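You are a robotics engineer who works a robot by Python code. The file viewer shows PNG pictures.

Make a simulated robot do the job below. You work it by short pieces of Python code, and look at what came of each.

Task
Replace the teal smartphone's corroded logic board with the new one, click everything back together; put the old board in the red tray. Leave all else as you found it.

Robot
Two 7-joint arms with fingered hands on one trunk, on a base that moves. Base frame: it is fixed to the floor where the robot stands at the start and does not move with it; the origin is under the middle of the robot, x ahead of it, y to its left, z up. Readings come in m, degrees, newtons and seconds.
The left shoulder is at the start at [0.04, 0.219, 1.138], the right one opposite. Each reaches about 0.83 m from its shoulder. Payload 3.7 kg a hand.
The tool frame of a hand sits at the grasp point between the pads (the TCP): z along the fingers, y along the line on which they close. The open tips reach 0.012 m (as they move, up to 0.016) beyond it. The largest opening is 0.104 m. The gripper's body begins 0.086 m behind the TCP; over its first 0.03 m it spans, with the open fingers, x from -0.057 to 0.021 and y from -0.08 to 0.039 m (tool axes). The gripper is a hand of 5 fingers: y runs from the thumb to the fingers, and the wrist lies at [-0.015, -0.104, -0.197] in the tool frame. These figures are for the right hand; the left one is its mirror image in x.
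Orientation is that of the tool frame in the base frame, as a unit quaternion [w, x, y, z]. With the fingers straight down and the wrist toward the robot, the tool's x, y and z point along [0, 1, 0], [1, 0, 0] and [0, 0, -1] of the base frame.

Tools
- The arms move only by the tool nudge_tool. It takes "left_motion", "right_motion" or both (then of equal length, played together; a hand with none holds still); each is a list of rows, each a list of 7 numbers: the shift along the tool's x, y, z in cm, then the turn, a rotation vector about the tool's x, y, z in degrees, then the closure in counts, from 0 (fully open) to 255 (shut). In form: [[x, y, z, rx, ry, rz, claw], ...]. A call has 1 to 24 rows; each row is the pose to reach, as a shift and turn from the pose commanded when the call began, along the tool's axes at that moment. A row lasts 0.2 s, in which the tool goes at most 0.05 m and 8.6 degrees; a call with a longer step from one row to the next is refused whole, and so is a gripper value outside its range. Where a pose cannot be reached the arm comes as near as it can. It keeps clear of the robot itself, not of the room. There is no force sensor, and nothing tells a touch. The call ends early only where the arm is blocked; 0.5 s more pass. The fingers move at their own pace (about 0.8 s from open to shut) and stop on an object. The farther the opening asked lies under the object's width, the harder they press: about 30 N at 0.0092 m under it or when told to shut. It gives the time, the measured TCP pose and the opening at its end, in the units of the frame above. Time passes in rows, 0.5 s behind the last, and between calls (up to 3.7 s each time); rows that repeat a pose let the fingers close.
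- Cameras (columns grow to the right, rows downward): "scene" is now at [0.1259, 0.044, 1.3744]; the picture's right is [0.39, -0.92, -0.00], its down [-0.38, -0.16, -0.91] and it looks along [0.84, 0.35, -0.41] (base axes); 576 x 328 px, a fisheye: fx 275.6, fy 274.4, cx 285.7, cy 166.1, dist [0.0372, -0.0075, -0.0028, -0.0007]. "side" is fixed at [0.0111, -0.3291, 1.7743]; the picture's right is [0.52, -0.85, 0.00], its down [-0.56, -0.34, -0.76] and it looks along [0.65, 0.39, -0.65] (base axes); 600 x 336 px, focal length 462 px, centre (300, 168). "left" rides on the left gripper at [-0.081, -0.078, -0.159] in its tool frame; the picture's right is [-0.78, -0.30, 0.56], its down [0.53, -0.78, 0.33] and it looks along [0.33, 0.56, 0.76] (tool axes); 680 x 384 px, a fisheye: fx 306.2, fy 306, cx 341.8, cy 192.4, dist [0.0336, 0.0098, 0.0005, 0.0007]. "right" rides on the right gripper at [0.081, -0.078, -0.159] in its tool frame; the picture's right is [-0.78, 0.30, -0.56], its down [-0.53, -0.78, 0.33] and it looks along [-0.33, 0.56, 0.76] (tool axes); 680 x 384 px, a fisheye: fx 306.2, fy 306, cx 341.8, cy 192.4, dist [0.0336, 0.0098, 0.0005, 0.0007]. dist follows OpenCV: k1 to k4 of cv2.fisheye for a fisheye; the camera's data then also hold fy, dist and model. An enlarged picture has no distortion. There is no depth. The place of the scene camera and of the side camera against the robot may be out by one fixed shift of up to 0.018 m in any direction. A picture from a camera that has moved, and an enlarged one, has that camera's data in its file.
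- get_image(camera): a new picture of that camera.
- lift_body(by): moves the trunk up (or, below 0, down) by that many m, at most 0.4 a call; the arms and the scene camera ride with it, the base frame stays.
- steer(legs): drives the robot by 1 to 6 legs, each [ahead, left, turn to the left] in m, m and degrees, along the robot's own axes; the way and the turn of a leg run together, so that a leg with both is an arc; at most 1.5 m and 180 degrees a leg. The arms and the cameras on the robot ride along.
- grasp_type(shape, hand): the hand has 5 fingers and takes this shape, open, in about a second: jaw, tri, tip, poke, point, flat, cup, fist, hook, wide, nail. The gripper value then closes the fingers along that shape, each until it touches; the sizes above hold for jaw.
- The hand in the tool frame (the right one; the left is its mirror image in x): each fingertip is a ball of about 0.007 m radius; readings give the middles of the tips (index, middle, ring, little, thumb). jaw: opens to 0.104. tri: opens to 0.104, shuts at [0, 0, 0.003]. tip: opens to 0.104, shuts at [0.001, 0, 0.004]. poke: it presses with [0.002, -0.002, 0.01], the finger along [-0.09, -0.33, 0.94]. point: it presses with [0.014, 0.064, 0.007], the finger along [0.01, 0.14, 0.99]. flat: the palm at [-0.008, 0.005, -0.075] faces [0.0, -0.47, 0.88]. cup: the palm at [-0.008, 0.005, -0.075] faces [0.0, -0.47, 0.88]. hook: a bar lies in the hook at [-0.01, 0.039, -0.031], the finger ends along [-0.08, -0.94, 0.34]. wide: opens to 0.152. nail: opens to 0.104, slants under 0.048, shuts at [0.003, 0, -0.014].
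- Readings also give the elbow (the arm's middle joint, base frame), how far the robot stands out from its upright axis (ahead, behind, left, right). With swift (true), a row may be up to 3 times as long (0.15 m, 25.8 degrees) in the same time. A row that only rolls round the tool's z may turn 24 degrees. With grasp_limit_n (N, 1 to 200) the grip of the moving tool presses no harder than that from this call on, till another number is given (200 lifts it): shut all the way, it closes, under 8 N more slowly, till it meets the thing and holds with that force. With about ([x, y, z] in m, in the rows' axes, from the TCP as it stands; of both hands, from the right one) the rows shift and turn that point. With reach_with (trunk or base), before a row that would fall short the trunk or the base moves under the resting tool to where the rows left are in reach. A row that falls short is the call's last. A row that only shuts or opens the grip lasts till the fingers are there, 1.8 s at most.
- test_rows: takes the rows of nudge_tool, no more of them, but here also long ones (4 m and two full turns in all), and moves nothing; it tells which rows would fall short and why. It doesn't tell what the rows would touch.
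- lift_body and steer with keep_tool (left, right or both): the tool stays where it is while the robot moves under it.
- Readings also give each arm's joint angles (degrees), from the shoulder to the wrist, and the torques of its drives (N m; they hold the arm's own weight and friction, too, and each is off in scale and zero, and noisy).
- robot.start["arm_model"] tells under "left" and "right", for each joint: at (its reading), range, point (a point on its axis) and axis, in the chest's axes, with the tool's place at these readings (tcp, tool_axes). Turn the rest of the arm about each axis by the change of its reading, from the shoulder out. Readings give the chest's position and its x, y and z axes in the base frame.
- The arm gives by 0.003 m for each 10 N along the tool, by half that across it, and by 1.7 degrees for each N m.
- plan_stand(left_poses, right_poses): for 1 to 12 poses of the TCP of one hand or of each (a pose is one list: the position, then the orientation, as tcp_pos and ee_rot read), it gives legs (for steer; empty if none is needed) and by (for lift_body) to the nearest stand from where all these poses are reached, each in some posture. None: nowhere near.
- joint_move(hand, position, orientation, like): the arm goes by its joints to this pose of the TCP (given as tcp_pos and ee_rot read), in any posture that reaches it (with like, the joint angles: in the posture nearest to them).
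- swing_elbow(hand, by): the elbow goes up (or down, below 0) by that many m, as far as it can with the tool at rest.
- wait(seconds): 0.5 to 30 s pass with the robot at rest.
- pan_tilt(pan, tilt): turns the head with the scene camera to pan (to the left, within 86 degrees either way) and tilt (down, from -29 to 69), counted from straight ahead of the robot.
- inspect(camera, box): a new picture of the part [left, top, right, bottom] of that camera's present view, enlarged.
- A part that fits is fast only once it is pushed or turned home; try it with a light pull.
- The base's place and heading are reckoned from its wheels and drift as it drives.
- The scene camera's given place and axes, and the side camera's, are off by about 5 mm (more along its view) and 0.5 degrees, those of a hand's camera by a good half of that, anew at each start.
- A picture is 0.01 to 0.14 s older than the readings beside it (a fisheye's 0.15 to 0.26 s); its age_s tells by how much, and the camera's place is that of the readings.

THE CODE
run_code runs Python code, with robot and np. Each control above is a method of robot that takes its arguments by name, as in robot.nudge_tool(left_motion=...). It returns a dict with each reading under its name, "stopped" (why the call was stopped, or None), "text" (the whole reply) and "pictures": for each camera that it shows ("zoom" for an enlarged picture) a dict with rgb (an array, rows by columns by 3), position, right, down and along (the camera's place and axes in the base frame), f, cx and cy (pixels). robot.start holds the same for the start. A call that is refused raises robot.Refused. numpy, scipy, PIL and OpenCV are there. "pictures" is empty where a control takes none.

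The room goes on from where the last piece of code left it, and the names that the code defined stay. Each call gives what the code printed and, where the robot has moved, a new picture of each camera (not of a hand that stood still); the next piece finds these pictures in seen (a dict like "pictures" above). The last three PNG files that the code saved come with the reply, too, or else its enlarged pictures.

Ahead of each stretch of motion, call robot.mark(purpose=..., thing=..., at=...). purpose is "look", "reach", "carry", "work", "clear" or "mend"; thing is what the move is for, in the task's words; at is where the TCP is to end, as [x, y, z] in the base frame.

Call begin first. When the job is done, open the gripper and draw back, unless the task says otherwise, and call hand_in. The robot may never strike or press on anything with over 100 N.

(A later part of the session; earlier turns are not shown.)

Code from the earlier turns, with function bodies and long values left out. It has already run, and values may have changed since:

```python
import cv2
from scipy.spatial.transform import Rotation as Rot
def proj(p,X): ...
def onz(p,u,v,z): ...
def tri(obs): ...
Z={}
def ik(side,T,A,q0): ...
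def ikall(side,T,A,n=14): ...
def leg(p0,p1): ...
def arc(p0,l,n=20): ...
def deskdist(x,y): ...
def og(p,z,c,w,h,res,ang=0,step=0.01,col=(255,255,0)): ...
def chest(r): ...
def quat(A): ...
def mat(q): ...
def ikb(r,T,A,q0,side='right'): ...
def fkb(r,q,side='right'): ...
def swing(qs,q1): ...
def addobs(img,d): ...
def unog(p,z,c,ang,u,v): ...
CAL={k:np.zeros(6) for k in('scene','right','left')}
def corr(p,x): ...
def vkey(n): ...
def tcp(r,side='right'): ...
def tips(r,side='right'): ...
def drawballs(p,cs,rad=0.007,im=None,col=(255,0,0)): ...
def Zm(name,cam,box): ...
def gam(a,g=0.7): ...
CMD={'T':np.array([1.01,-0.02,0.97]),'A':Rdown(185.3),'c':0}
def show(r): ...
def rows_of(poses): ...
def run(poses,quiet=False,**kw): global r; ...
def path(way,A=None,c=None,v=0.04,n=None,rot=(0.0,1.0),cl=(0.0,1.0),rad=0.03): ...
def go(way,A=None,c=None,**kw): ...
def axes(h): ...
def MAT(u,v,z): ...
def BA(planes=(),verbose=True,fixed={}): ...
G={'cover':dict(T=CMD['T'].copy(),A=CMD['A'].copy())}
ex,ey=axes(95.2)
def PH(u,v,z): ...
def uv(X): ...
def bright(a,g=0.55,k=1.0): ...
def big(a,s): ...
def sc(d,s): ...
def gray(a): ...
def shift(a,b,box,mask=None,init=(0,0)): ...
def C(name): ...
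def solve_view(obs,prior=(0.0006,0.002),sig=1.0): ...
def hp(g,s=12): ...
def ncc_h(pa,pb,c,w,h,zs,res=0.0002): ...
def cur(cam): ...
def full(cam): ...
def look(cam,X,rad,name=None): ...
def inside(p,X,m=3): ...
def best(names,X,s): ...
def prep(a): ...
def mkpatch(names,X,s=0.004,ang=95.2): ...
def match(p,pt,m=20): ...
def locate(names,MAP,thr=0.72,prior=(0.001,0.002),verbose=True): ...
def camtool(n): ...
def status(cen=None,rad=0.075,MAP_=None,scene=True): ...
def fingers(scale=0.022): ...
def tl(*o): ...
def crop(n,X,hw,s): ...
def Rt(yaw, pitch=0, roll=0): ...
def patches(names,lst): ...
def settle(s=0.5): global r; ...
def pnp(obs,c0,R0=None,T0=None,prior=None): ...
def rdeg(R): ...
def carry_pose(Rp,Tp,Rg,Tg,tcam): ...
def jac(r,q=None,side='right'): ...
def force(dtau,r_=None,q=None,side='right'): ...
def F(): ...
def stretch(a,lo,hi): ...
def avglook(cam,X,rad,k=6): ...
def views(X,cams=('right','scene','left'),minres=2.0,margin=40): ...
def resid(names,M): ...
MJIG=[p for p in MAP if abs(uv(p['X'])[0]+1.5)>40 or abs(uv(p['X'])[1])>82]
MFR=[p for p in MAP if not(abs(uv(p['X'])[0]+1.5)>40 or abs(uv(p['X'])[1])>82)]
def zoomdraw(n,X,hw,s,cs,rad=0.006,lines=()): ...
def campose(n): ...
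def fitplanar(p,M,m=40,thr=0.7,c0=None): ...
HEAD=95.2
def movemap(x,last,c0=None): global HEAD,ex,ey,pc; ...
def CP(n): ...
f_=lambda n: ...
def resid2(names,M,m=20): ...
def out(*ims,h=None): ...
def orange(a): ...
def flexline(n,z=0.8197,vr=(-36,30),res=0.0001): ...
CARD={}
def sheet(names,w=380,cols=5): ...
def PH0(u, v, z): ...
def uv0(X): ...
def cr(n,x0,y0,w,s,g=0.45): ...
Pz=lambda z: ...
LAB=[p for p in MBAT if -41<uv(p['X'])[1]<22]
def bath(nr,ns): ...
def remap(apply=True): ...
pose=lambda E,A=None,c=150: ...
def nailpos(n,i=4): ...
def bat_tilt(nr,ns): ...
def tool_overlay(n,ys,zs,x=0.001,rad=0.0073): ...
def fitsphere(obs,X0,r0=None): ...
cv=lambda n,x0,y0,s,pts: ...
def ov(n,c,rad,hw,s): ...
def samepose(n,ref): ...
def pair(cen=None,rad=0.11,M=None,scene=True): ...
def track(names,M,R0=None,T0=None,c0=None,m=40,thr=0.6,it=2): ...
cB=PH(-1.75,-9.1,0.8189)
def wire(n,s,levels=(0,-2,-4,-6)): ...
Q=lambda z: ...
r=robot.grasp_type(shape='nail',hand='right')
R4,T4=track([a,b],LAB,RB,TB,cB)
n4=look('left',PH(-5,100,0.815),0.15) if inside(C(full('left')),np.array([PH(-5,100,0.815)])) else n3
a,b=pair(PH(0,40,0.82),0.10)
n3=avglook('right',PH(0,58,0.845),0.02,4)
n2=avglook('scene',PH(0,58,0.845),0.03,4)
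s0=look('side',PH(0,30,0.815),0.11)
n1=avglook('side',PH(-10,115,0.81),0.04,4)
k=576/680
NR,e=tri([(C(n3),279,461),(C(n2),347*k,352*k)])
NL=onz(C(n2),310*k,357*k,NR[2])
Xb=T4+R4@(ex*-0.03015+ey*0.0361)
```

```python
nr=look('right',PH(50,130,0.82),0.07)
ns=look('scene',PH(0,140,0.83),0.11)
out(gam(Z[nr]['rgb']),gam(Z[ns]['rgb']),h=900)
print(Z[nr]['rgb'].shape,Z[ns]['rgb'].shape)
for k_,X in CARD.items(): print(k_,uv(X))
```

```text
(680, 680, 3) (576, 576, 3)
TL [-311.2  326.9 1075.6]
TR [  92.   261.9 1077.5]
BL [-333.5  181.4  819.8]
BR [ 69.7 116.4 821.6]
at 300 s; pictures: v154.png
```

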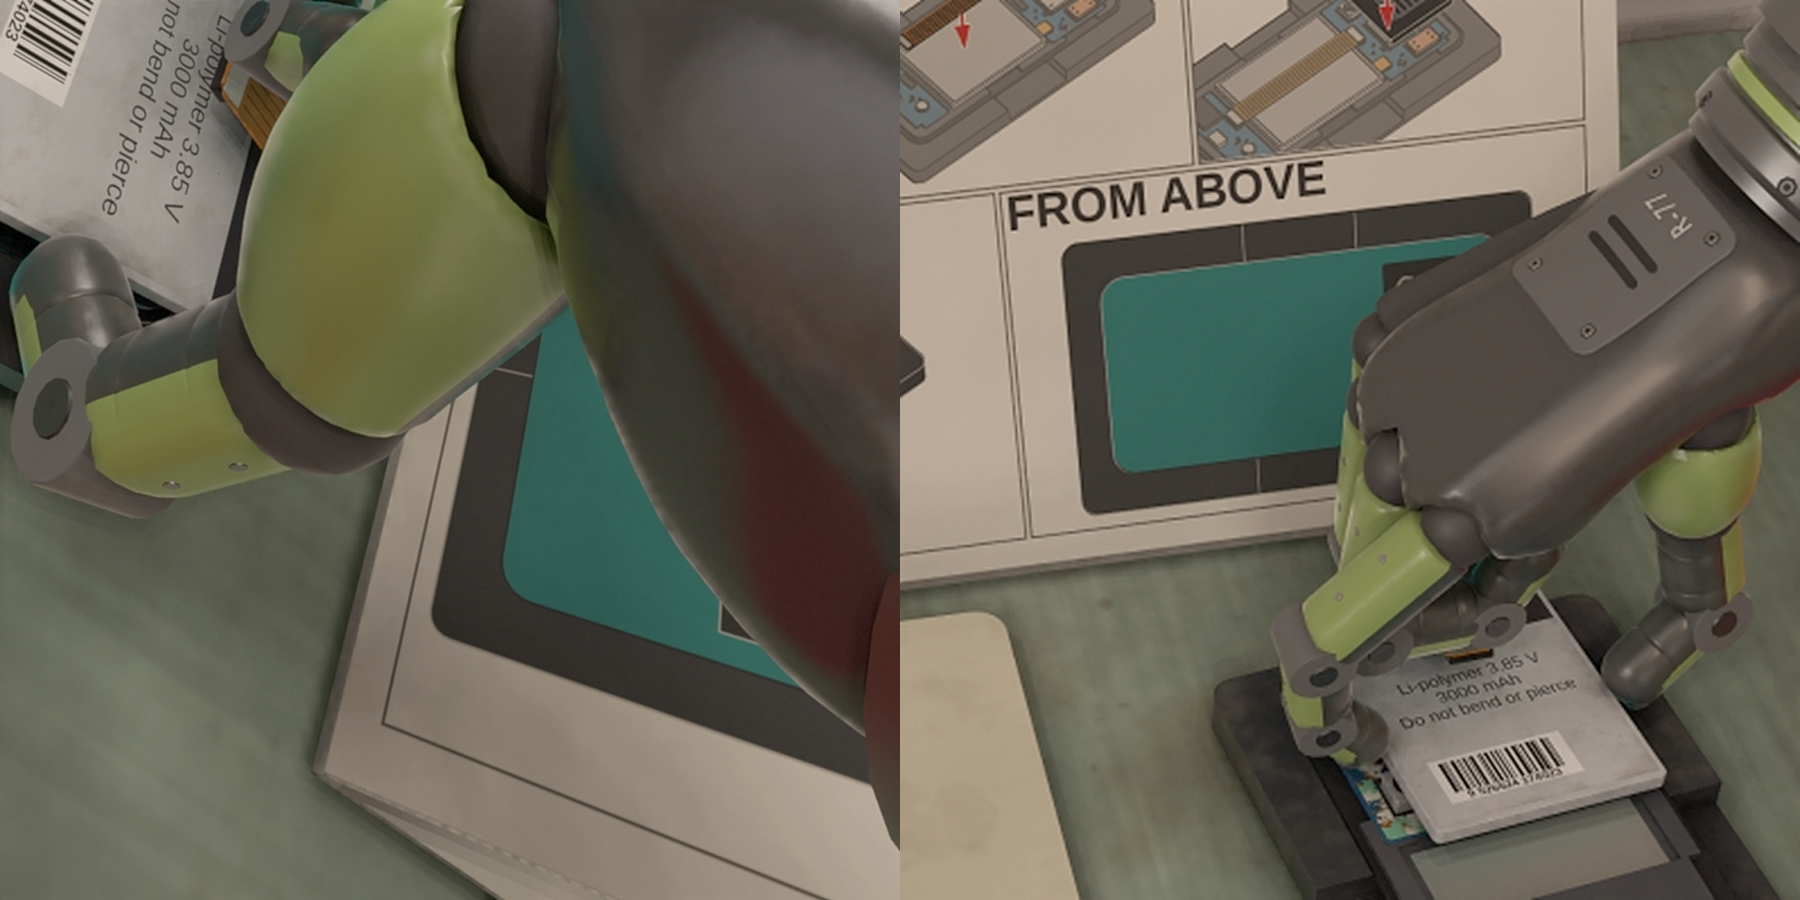

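```python
kr=680/900;ks=576/900
# lower edge (bottom of the thickness) on the table
print('foot right',[uv(onz(C(nr),x*kr,y*kr,0.801)) for x,y in((313,770),(385,470))])
print('foot scene',[uv(onz(C(ns),x*ks,y*ks,0.801)) for x,y in((0,596),(430,537))])
X,e=tri([(C(nr),499*kr,370*kr),(C(ns),430*ks,470*ks)]);print(uv(X),e)
for z in(0.805,0.81,0.82):
    print(z,'front edge right',[uv(onz(C(nr),x*kr,y*kr,z)) for x,y in((324,775),(397,470))],'scene',[uv(onz(C(ns),x*ks,y*ks,z)) for x,y in((0,583),(430,527))])
n5=look('right',PH(70,150,0.84),0.10);out(gam(Z[n5]['rgb']))
```

```text
foot right [array([ 80.9, 135. , 801. ]), array([ 33.5, 141.3, 801. ])]
foot scene [array([-110.4,  160.2,  801. ]), array([  2.8, 144.8, 801. ])]
[  8.3 159.5 810. ] [0.3, 0.3]
0.805 front edge right [array([ 81.2, 133.6, 805. ]), array([ 33.8, 140.4, 805. ])] scene [array([-110.1,  160.8,  805. ]), array([  2.3, 144.4, 805. ])]
0.81 front edge right [array([ 81.5, 128.9, 810. ]), array([ 35.5, 135.4, 810. ])] scene [array([-111.6,  155.7,  810. ]), array([ -0.3, 139.4, 810. ])]
0.82 front edge right [array([ 82. , 119.3, 820. ]), array([ 39. , 125.5, 820. ])] scene [array([-114.6,  145.4,  820. ]), array([ -5.4, 129.5, 820. ])]
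at 300 s; pictures: v155.png
```

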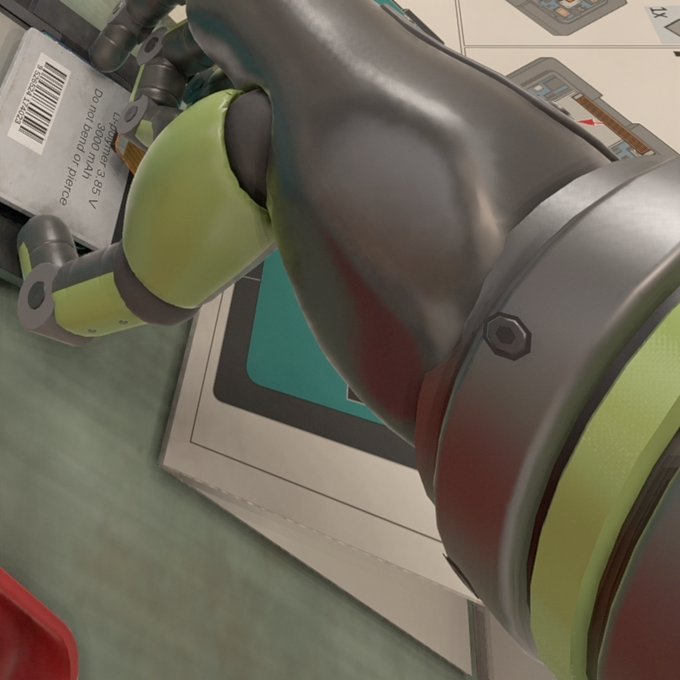

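```python
FN=PH(0.3,62.4,0.8358);FF=PH(8.5,143.2,0.803);dF=(FF-FN)/np.linalg.norm(FF-FN)
AF=Rt(HEAD+90-5.8,-1.5,20)
print('tool x vs flex dir',np.round(AF[:,0]@dF,4),np.round(AF.T@dF,3))
NAIL=np.array([0.003,-0.0005,-0.0077])
Nn=FN+dF*0.0135+AF[:,2]*0.0028
OFF=-2.3e-3*ex+2.3e-3*ey+[0,0,-0.0003]
PF=Nn-AF@NAIL-OFF;print(uv(Nn),uv(PF))
up=CMD['T']+[0,0,0.012]
ps=path([up,PF+[0,0,0.008]-ey*0.003,PF],AF,200,n=12,rot=(0.25,1.0),cl=(0.45,0.9),rad=0.006)
for T_,A_,c_ in ps: print(uv(T_),round(c_),np.round(np.degrees(Rot.from_matrix(CMD['A'].T@A_).as_rotvec()),1))
print(robot.test_rows(right_motion=rows_of(ps))['text'])
```

```text
tool x vs flex dir -0.9994 [-0.999 -0.001  0.035]
[  1.4  73.9 828.1] [  3.   71.9 820.2]
[  5.1  50.  819.7] 115 [0. 0. 0.]
[  5.1  50.  821.7] 115 [0. 0. 0.]
[  5.1  50.  824.6] 115 [0. 0. 0.]
[  5.   50.7 828.3] 115 [0.  0.7 0.3]
[  4.6  54.2 830.2] 115 [0.1 2.5 1. ]
[  4.2  58.6 829.7] 124 [0.1 5.1 2. ]
[  3.7  63.  829. ] 140 [0.2 8.2 3.2]
[  3.2  67.  827.8] 156 [ 0.3 11.5  4.5]
[  3.   69.7 825.4] 172 [ 0.3 14.6  5.7]
[  3.   70.9 822.7] 187 [ 0.4 17.2  6.8]
[  3.   71.6 820.8] 200 [ 0.4 19.   7.5]
[  3.   71.9 820.2] 200 [ 0.5 19.7  7.7]
right hand would fall short: row 12 (row 12: the arm is stretched; short by 0.003 m and 2.0 degrees; the last pose is in reach with the trunk moved by -0.05 m; with reach_with the robot looks for a place from which the rows are in reach)
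right fingertips at the last pose, as now bent (base frame): [[1.028, 0.147, 0.828], [1.07, 0.167, 0.861], [1.074, 0.185, 0.864], [1.076, 0.199, 0.865], [1.101, 0.144, 0.827]]
at 300 s; pictures: scene, side
```

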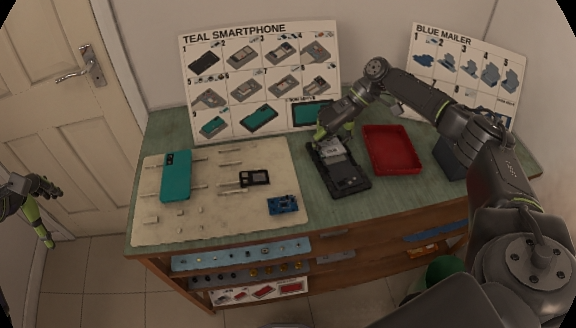

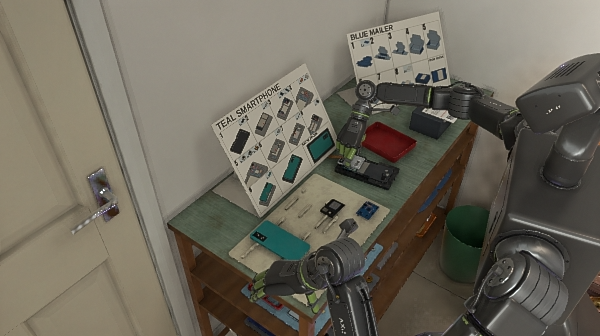

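```python
AF=Rt(HEAD+90-5.8,-1.5,12)
Nn=FN+dF*0.0135+AF[:,2]*0.0028
PF=Nn-AF@NAIL-OFF;print(uv(Nn),uv(PF))
up=CMD['T']+[0,0,0.012]
ps=path([up,PF+[0,0,0.008]-ey*0.003,PF],AF,200,n=12,rot=(0.25,1.0),cl=(0.42,0.85),rad=0.006)
tr=robot.test_rows(right_motion=rows_of(ps))['text'];print(tr)
if 'fall short' not in tr or 'no row' in tr:
    robot.mark(purpose='mend',thing='flex cable',at=[float(x) for x in PF])
    run(ps);F()
    a,b=pair(PH(0,40,0.82),0.10)
    n3=avglook('right',PH(2,72,0.832),0.022,3);n2=avglook('scene',PH(2,72,0.832),0.03,3);n1=avglook('side',PH(-12,85,0.83),0.04,3)
    t,A=camtool(a);tp=np.array(r['right_fingertips']);print('tips',uv(t+A@tp[0]),uv(t+A@tp[4]),'nail mid',uv(t+A@((tp[0]+tp[4])/2+[0,0,0.0068])),'want',uv(Nn))
    out(gam(Z[n3]['rgb']),gam(Z[n2]['rgb']),gam(Z[n1]['rgb'])[:,130:470],h=680)
```

```text
[  1.4  74.3 828. ] [  3.2  73.4 820.2]
every row is in reach
right fingertips at the last pose, as now bent (base frame): [[1.028, 0.148, 0.828], [1.07, 0.163, 0.864], [1.074, 0.18, 0.869], [1.076, 0.193, 0.873], [1.101, 0.144, 0.827]]
t 302.8 stop None tcp [1.0632 0.1456 0.8205] err mm [-1.   0.9  0.3] deg [-0.13 -0.06 -0.09] w 0.024 
  tips [0.0025, 0.0171, -0.0144] [-0.0091, -0.0032, -0.0489] [0.002, -0.0202, -0.0157] 
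  q [69.4, 39.2, -67.9, 35.4, 112.8, -91.1, -84.8] tau [13.74, 4.37, 4.24, 2.44, 0.53, -0.19, -0.02] chest [0.7906, -0.4221, 1.1377]
  F [ 0.1 -0.9  0.8]
locate right 34 patches; offset [ 1.78 -1.2   1.08 -0.58  0.55 -2.68] median res 0.62
locate scene 19 patches; offset [-2.24 -1.19  2.08 -0.17  0.57  0.8 ] median res 0.54
cam TCP [  0.5  75.8 820.5] cmd [  3.2  73.4 820.2]
tips [-16.2  78.1 835.4] [ 21.   75.  835.8] nail mid [  2.1  75.2 829. ] want [  1.4  74.3 828. ]
scaled by 0.9375
at 303 s; pictures: scene, right, side, v156.png
```

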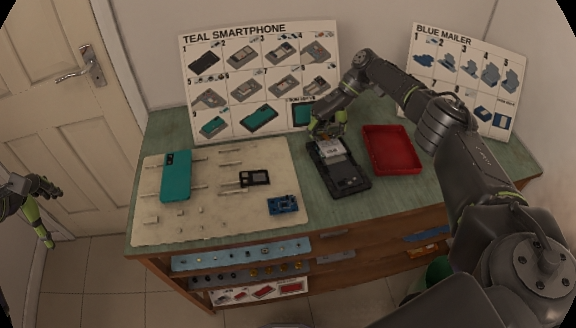

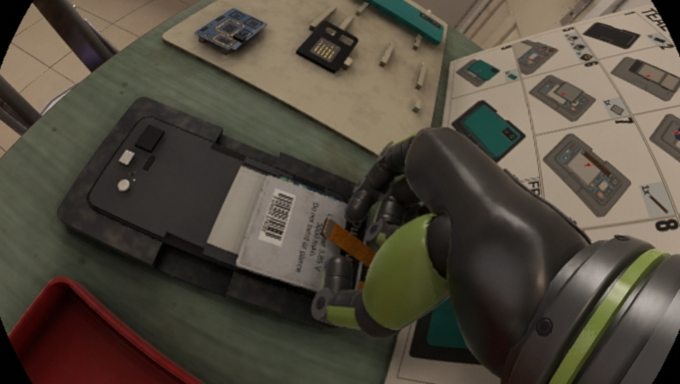

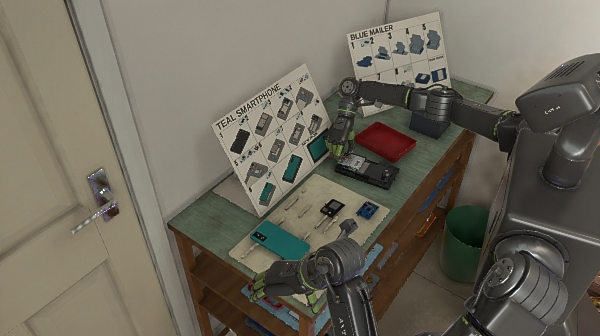

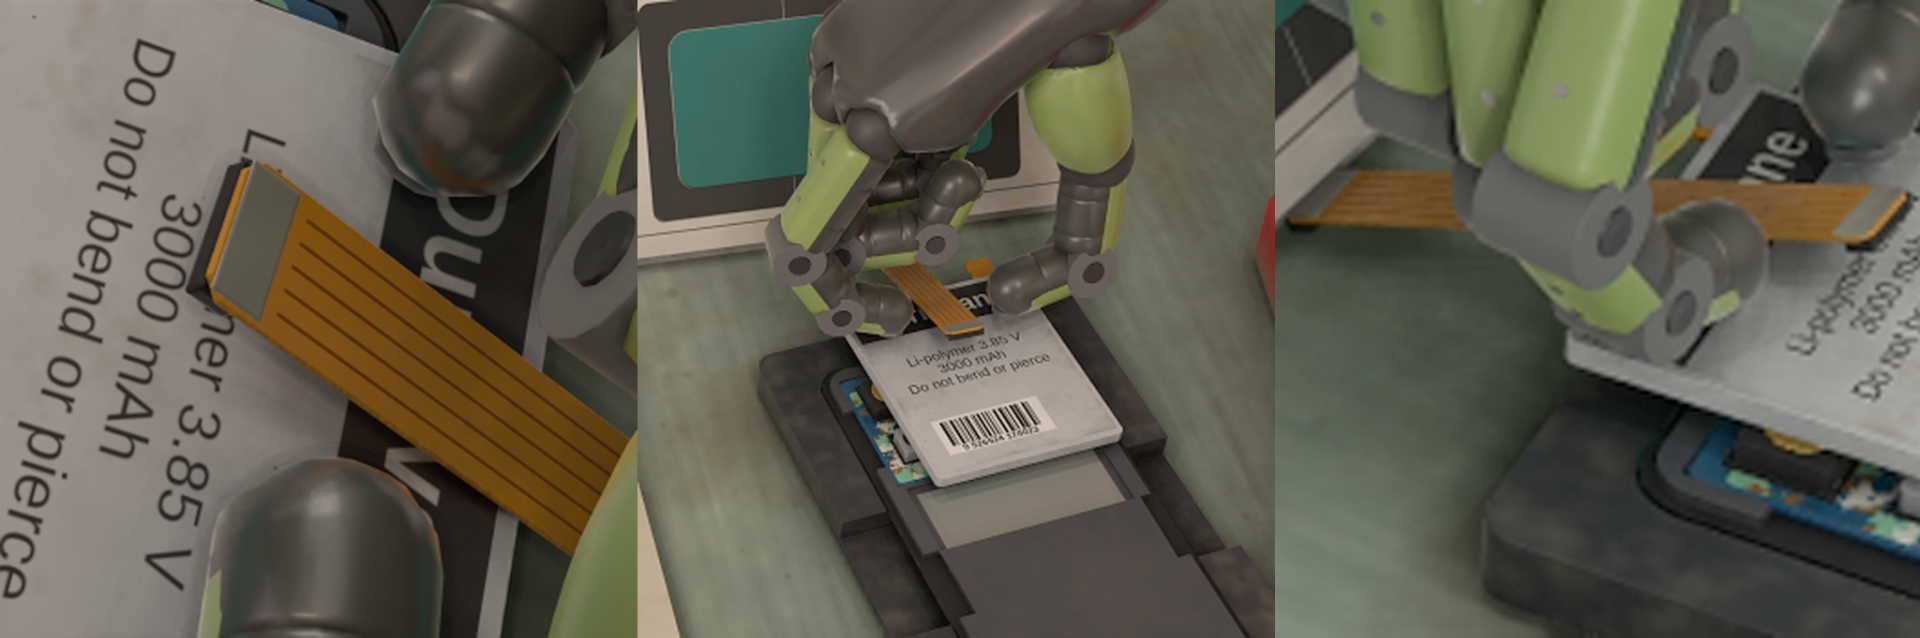

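```python
s=1/0.9375;k=576/680
for nm,(x1,y1),(x2,y2) in(('near right',(207,282),(983,326)),('near left',(247,166),(950,334))):
    X,e=tri([(C(n3),x1*s,y1*s),(C(n2),(x2*s-680)*k,y2*s*k)]);print(nm,uv(X),e)
im=big(gam(Z[n2]['rgb'])[250:340,240:360],8);out(im)
```

```text
near right [  5.6  61.6 837.6] [0.0, 0.0]
near left [ -4.6  62.5 836.9] [0.1, 0.1]
at 303 s; pictures: v157.png
```

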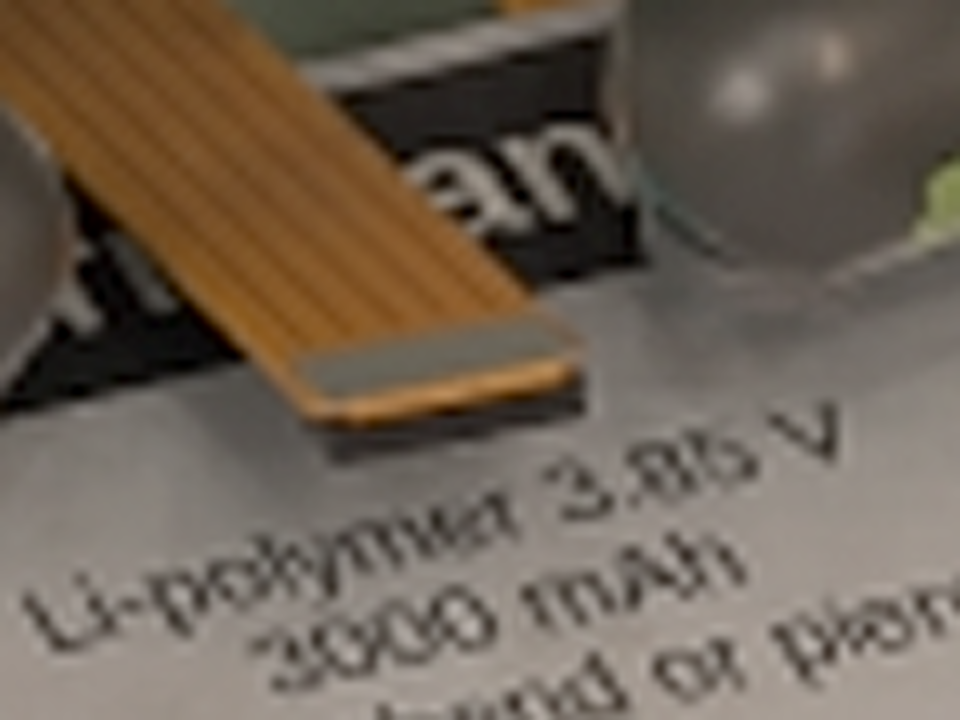

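```python
P=CMD['T']-ex*0.0005+[0,0,-0.001]
robot.mark(purpose='mend',thing='flex cable',at=[float(x) for x in P])
run([(P,AF,215),(P,AF,230),(P,AF,242),(P,AF,253),(P,AF,253)],grasp_limit_n=3);F()
a,b=pair(PH(0,40,0.82),0.10)
n3=avglook('right',PH(2,72,0.832),0.022,3);n2=avglook('scene',PH(2,72,0.832),0.03,3);n1=avglook('side',PH(-12,85,0.83),0.04,3)
t,A=camtool(a);tp=np.array(r['right_fingertips']);print('tips',uv(t+A@tp[0]),uv(t+A@tp[4]),'nail mid',uv(t+A@((tp[0]+tp[4])/2+[0,0,0.0068])))
out(gam(Z[n3]['rgb']),big(gam(Z[n2]['rgb'])[200:380,190:370],3),gam(Z[n1]['rgb'])[:,0:470],h=680)
```

```text
t 305.0 stop None tcp [1.0635 0.1451 0.8182] err mm [-0.2  0.5 -1. ] deg [-0.13 -0.04  0.07] w 0.0064 
  tips [0.0022, 0.009, -0.0136] [-0.0081, -0.0042, -0.0528] [0.0023, -0.0118, -0.0149] 
  q [69.3, 39.0, -67.9, 35.1, 112.8, -91.0, -85.0] tau [13.63, 3.84, 4.35, 2.18, 0.56, -0.18, -0.04] chest [0.7906, -0.4222, 1.1377]
  F [-0.2 -0.9  0.6]
locate right 36 patches; offset [ 3.33 -1.53  0.92 -0.42 -1.22 -2.04] median res 0.65
locate scene 18 patches; offset [-1.82 -0.89  1.66  0.31 -0.21  0.66] median res 0.35
cam TCP [  0.5  75.9 819.2] cmd [  2.7  73.4 819.2]
tips [ -8.1  77.5 833.1] [ 12.6  75.5 834. ] nail mid [  2.   75.1 826.9]
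scaled by 0.8308
at 315 s; pictures: scene, right, side, v158.png
```

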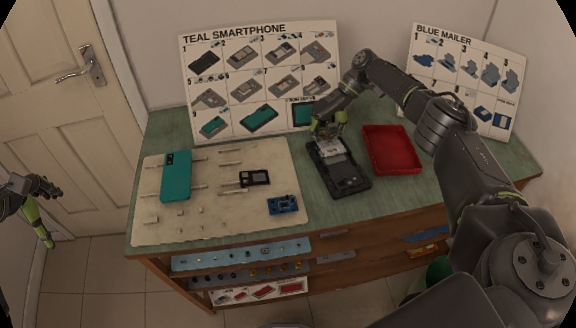

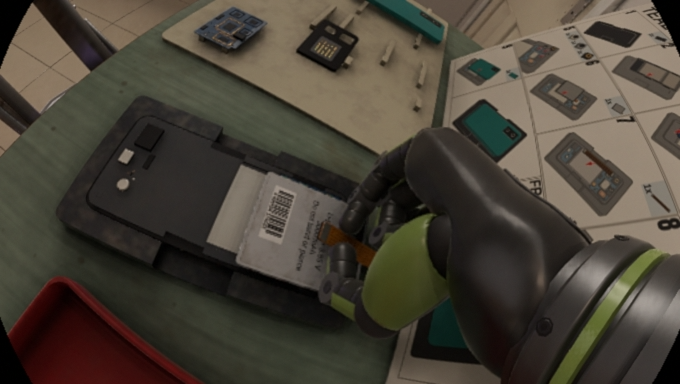

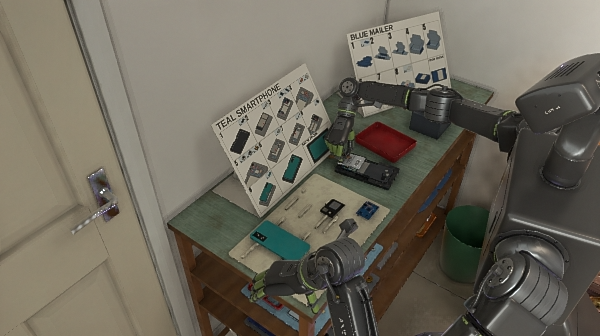

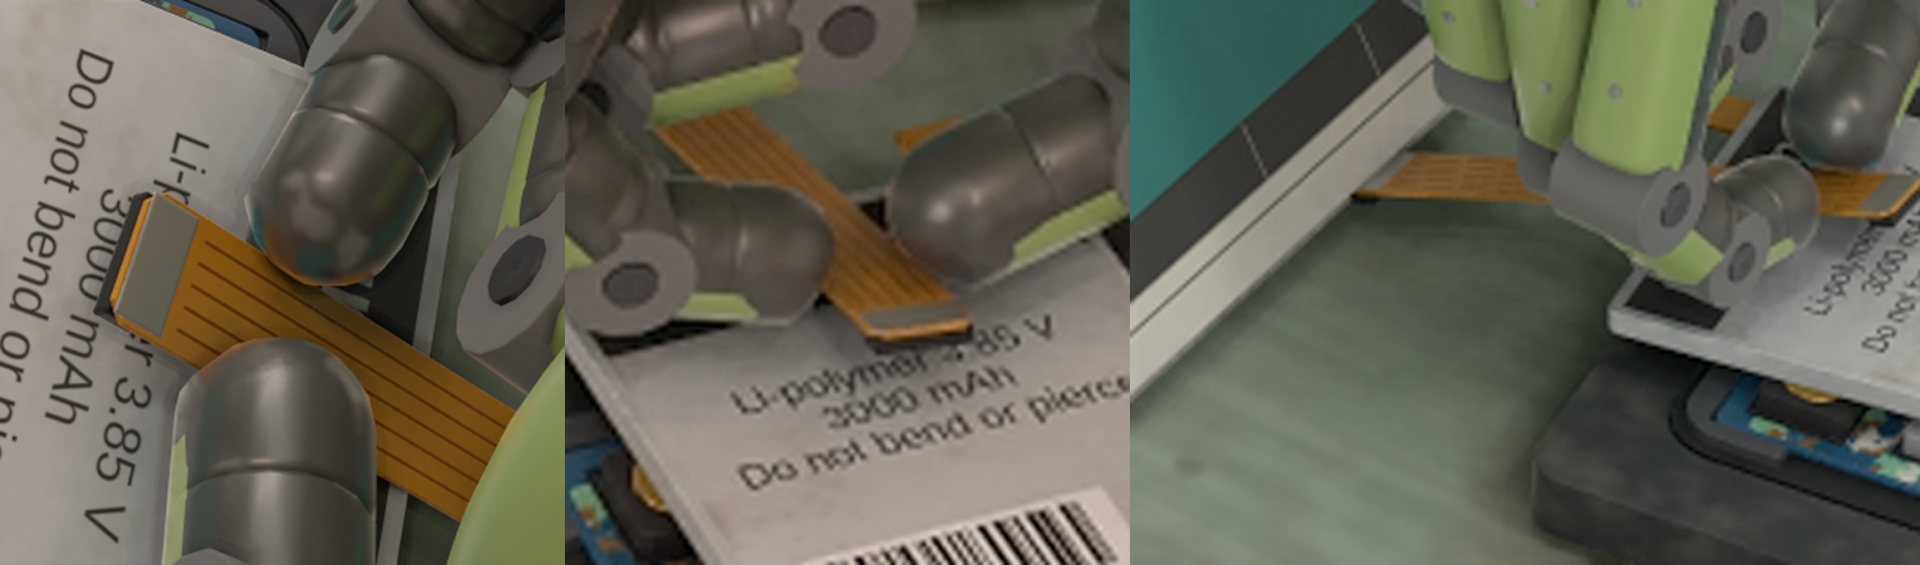

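```python
P=CMD['T']-ey*0.012+[0,0,0.022]
robot.mark(purpose='carry',thing='flex cable',at=[float(x) for x in P])
go([CMD['T']-ey*0.005+[0,0,0.006],P],n=6,rad=0.005)
a=look('right',PH(2,62,0.85),0.035);n2=look('scene',PH(2,75,0.845),0.05);n1=look('side',PH(-12,90,0.84),0.05)
out(gam(Z[a]['rgb']),gam(Z[n2]['rgb']),gam(Z[n1]['rgb']),h=600)
```

```text
t 317.8 stop None tcp [1.0645 0.1335 0.84  ] err mm [ 0.1  0.8 -1.2] deg [-0.13 -0.06 -0.09] w 0.0001 
  tips [0.004, 0.005, -0.0122] [-0.0082, -0.0037, -0.0476] [0.002, -0.0065, -0.0133] 
  q [68.8, 44.4, -66.6, 45.6, 113.3, -90.6, -79.2] tau [12.89, 3.42, 4.94, 1.82, 0.65, -0.24, -0.05] chest [0.7907, -0.4222, 1.1377]
scaled by 0.8454
at 318 s; pictures: scene, right, side, v159.png
```

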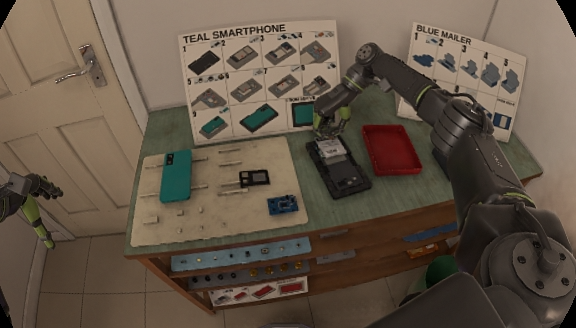

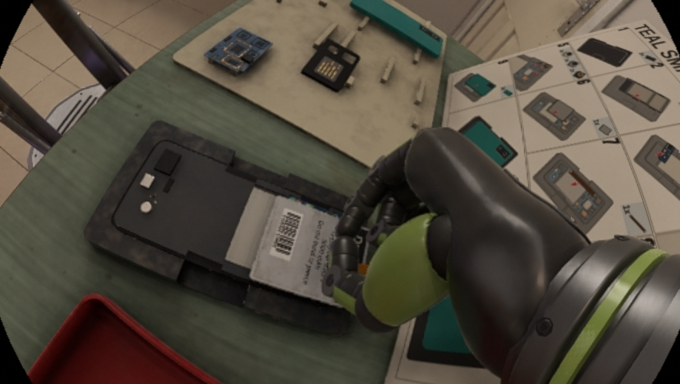

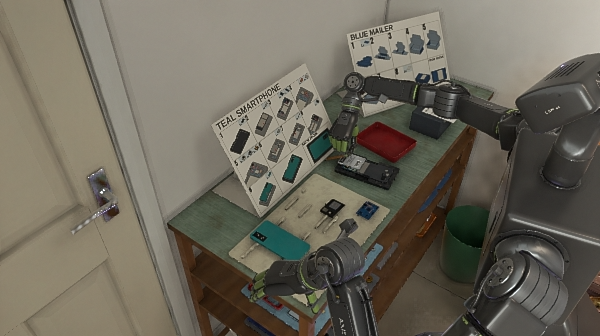

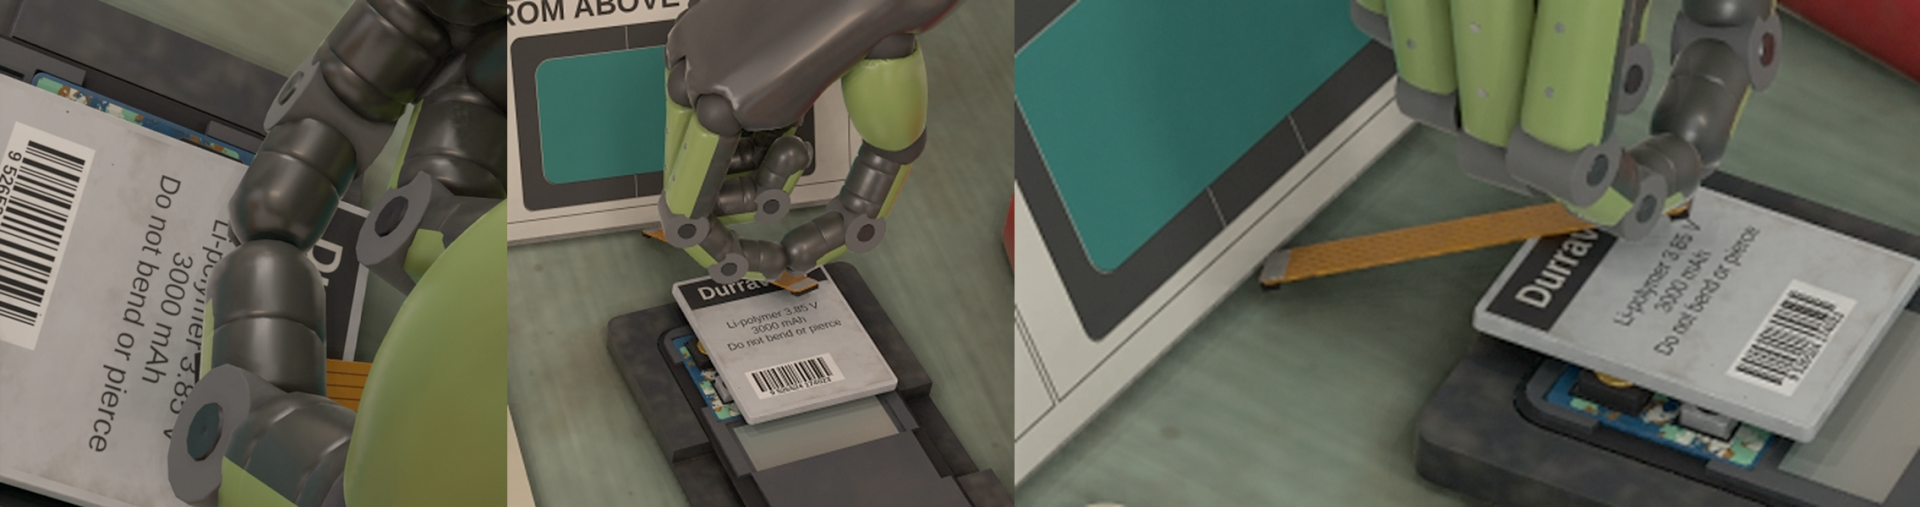

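```python
a,b=pair(PH(0,40,0.82),0.10)
R5,T5=track([a,b],LAB,R4,T4,cB)
n3=avglook('right',PH(10,72,0.832),0.03,3);n2=avglook('scene',PH(0,90,0.825),0.03,4);n1=avglook('side',PH(-18,105,0.82),0.04,3)
out(big(gam(Z[n2]['rgb'])[160:400,120:400],5));out(big(gam(Z[n1]['rgb']),3));out(gam(Z[n3]['rgb']))
```

```text
locate right 33 patches; offset [ 1.62 -1.73  1.68 -2.56 -0.98 -1.83] median res 0.76
locate scene 19 patches; offset [-1.99 -0.98  1.73  0.09  0.11  0.58] median res 0.49
cam TCP [  0.5  63.7 841.2] cmd [  2.7  61.4 841.2]
track 21 obs; centre [  3.8  56.3 823.8] moved [ 5.5 65.4  4.9] rot [1.  1.9 0.3] res 0.1
at 318 s; pictures: v160.png, v161.png, v162.png
```

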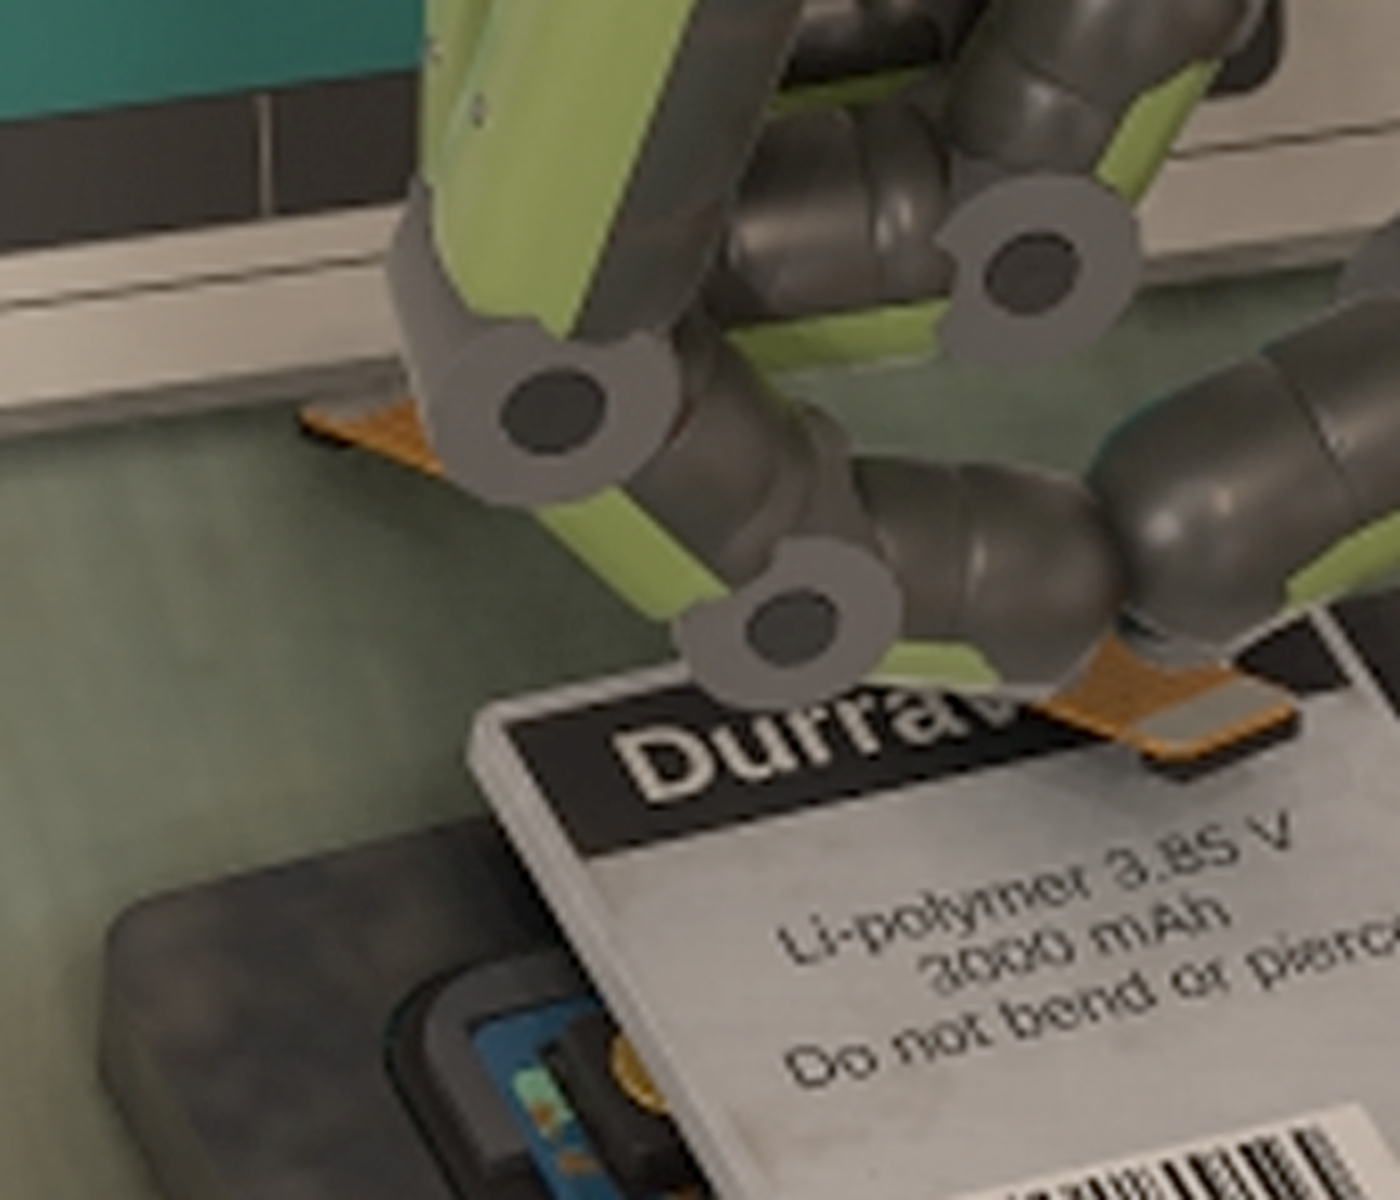

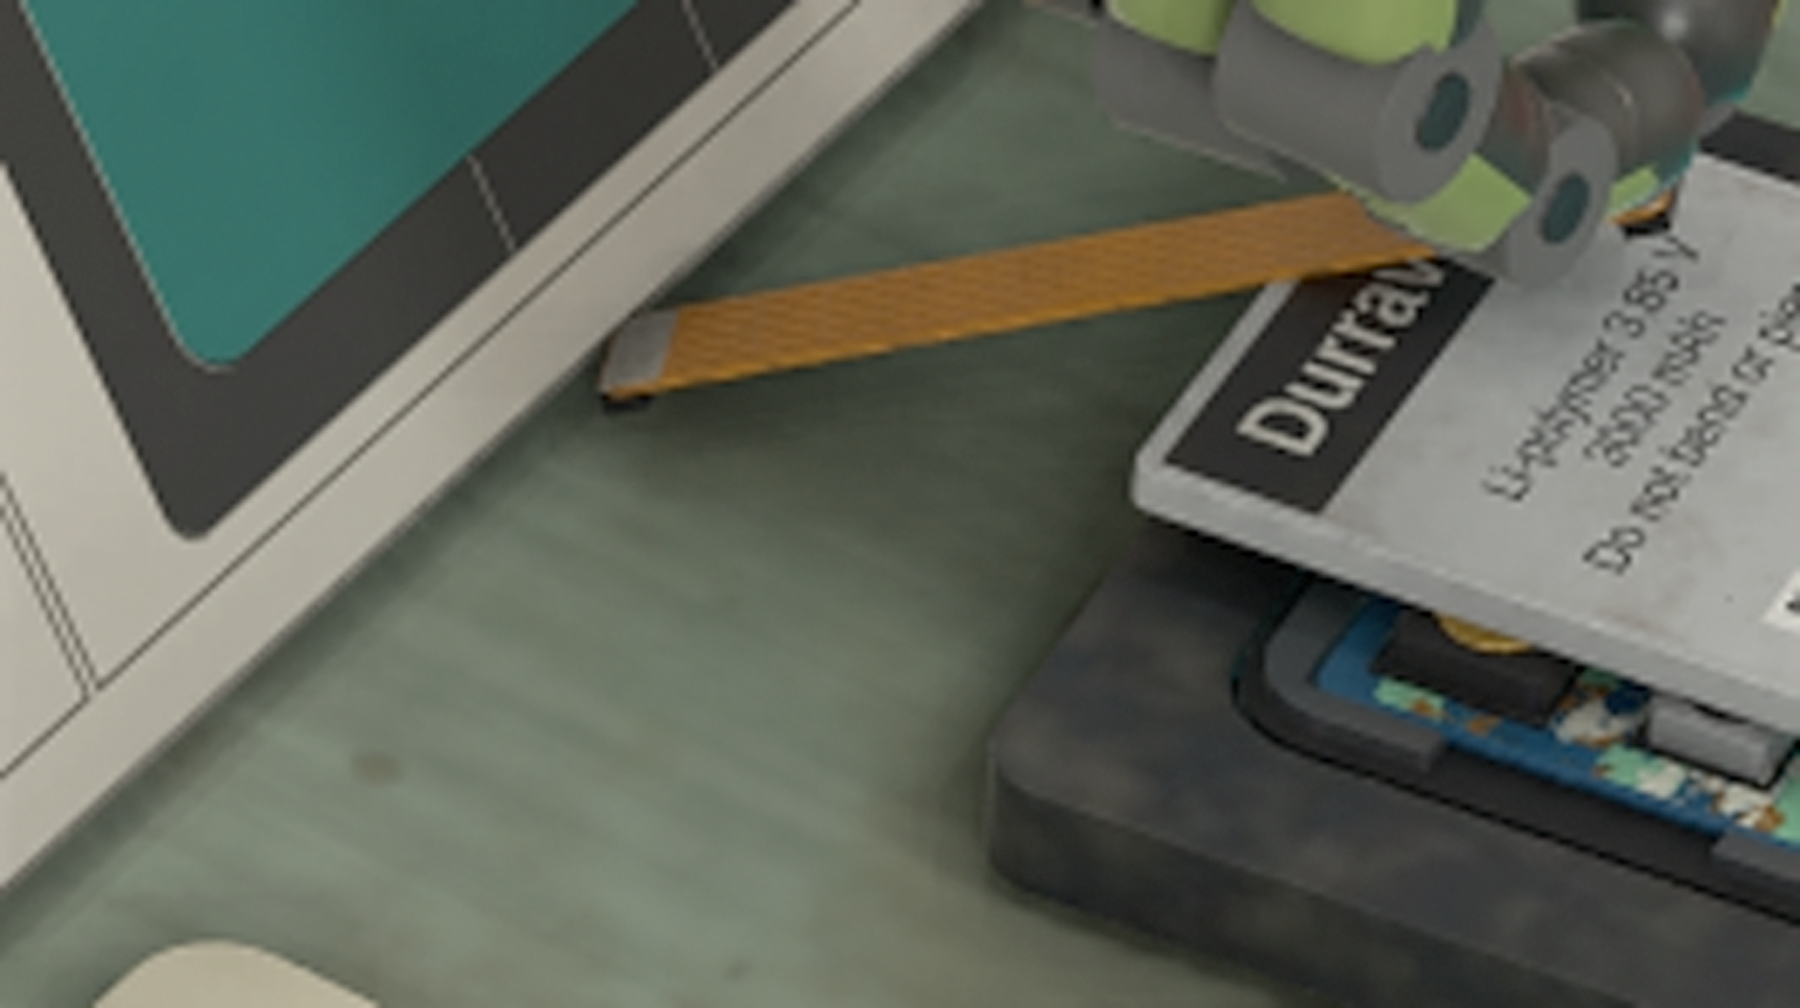

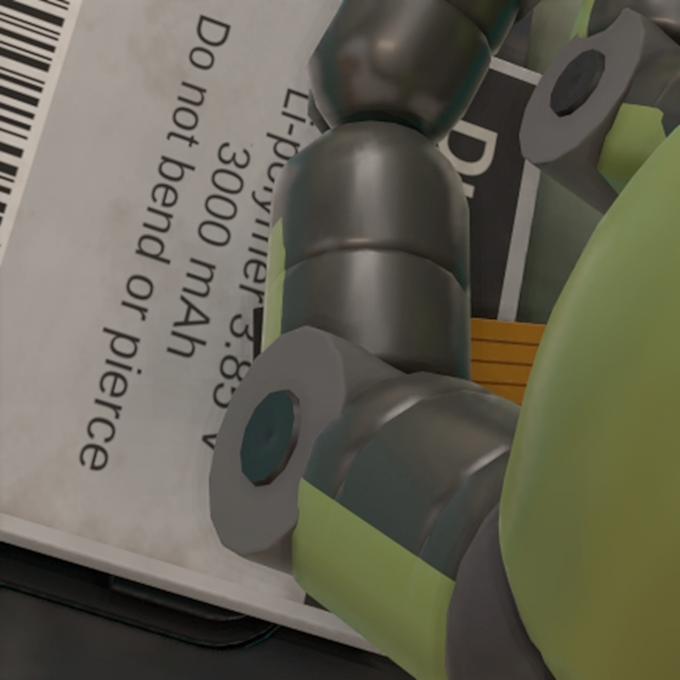

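```python
p=C(n2);f_=lambda x,y:((x+0.5)/5-0.5+120,(y+0.5)/5-0.5+160)
FL=onz(p,*f_(303,413),0.8038);print('far left',uv(FL))
for z in(0.829,0.831,0.833,0.835):
    NL=onz(p,*f_(1165,755),z);NR=onz(p,*f_(1297,712),z)
    d=FL-NL;s_=(0.0924-uv(NL)[1]/1000)/(d@ey)
    print(z,uv(NL),uv(NR),'len',round(np.linalg.norm(d)*1000,1),'at battery edge',uv(NL+s_*d),'width',round(np.linalg.norm(NR-NL)*1000,1), 'right cam',np.round(proj(C(n3),NL)),np.round(proj(C(n3),NR)))
print([uv(onz(C(n3),x,y,0.8245)) for x,y in((505,321),(545,323))])
print('battery far edge',uv(T5+R5@(ey*0.0361)))
```

```text
far left [-15.1 143.9 803.8]
0.829 [ 14.   69.6 829. ] [ 24.1  70.5 829. ] len 83.7 at battery edge [  5.1  92.4 821.3] width 10.1 right cam [296. 367.] [281. 478.]
0.831 [ 12.9  67.8 831. ] [ 22.9  68.7 831. ] len 85.5 at battery edge [  3.8  92.4 822.2] width 10.0 right cam [289. 344.] [274. 455.]
0.833 [ 11.8  66.1 833. ] [ 21.7  66.9 833. ] len 87.4 at battery edge [  2.7  92.4 823.1] width 10.0 right cam [281. 321.] [266. 431.]
0.835 [ 10.7  64.3 835. ] [ 20.6  65.1 835. ] len 89.3 at battery edge [  1.6  92.4 824. ] width 9.9 right cam [274. 297.] [259. 407.]
[array([  1.2,  91.3, 824.5]), array([ -0. ,  95.7, 824.5])]
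battery far edge [  3.6  92.4 824.4]
at 318 s; pictures: none, as the robot has not moved
```

```python
FN=PH(15.6,64.7,0.835);FF=PH(-10.2,144.3,0.8038);dF=(FF-FN)/np.linalg.norm(FF-FN)
nF=np.cross(np.cross(dF,[0,0,1.]),dF);nF/=np.linalg.norm(nF)
PLUG=FN+dF*0.0023-nF*0.0015;print(uv(PLUG))
AF=Rt(HEAD+90+18,0,10)
BALL=np.array([0.0023,-0.0014,-0.0148])
PF=PLUG-AF@BALL-OFF+[0,0,0.0005];print(uv(PF))
ps=path([PF+[0,0,0.016],PF],AF,200,n=9,rot=(0,0.7),cl=(0.0,0.3),rad=0.008)
tr=robot.test_rows(right_motion=rows_of(ps))['text'];print(tr)
if 'every row' in tr:
    robot.mark(purpose='mend',thing='flex cable',at=[float(x) for x in PF])
    run(ps);F()
    a,b=pair(PH(0,40,0.82),0.10)
    n3=avglook('right',PLUG,0.022,3);n2=avglook('scene',PLUG,0.03,4)
    t,A=camtool(a);tp=np.array(r['right_fingertips']);print('tips',uv(t+A@tp[0]),uv(t+A@tp[4]))
    out(gam(Z[n3]['rgb']));out(big(gam(Z[n2]['rgb'])[208:368,188:388],6))
```

```text
[ 15.1  66.3 832.8]
[ 16.2  63.2 818.6]
every row is in reach
right fingertips at the last pose, as now bent (base frame): [[1.073, 0.132, 0.832], [1.075, 0.152, 0.863], [1.072, 0.17, 0.868], [1.068, 0.181, 0.873], [1.084, 0.138, 0.833]]
t 319.9 stop None tcp [1.0773 0.1365 0.8198] err mm [-0.4  1.2  1.2] deg [-0.2   0.25 -0.28] w 0.022 
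  tips [0.0017, 0.0183, -0.0129] [-0.0078, -0.0038, -0.0486] [0.0035, -0.0195, -0.0151] 
  q [75.0, 27.0, -71.5, 12.8, 104.2, -105.5, -114.8] tau [14.56, 2.21, 2.02, 1.84, 0.35, -0.52, -0.05] chest [0.7903, -0.4219, 1.1377]
  F [ 2.  -1.1  3.8]
locate right 31 patches; offset [ 2.13 -0.55 -0.9  -0.21 -2.06 -1.49] median res 0.48
locate scene 18 patches; offset [-1.62 -0.88  1.88  0.26 -0.24  0.77] median res 0.48
cam TCP [ 14.8  65.5 819.4] cmd [ 16.2  63.2 818.6]
tips [ -2.8  60.5 832.4] [ 33.7  70.7 834.8]
at 320 s; pictures: scene, right, side, v163.png, v164.png
```

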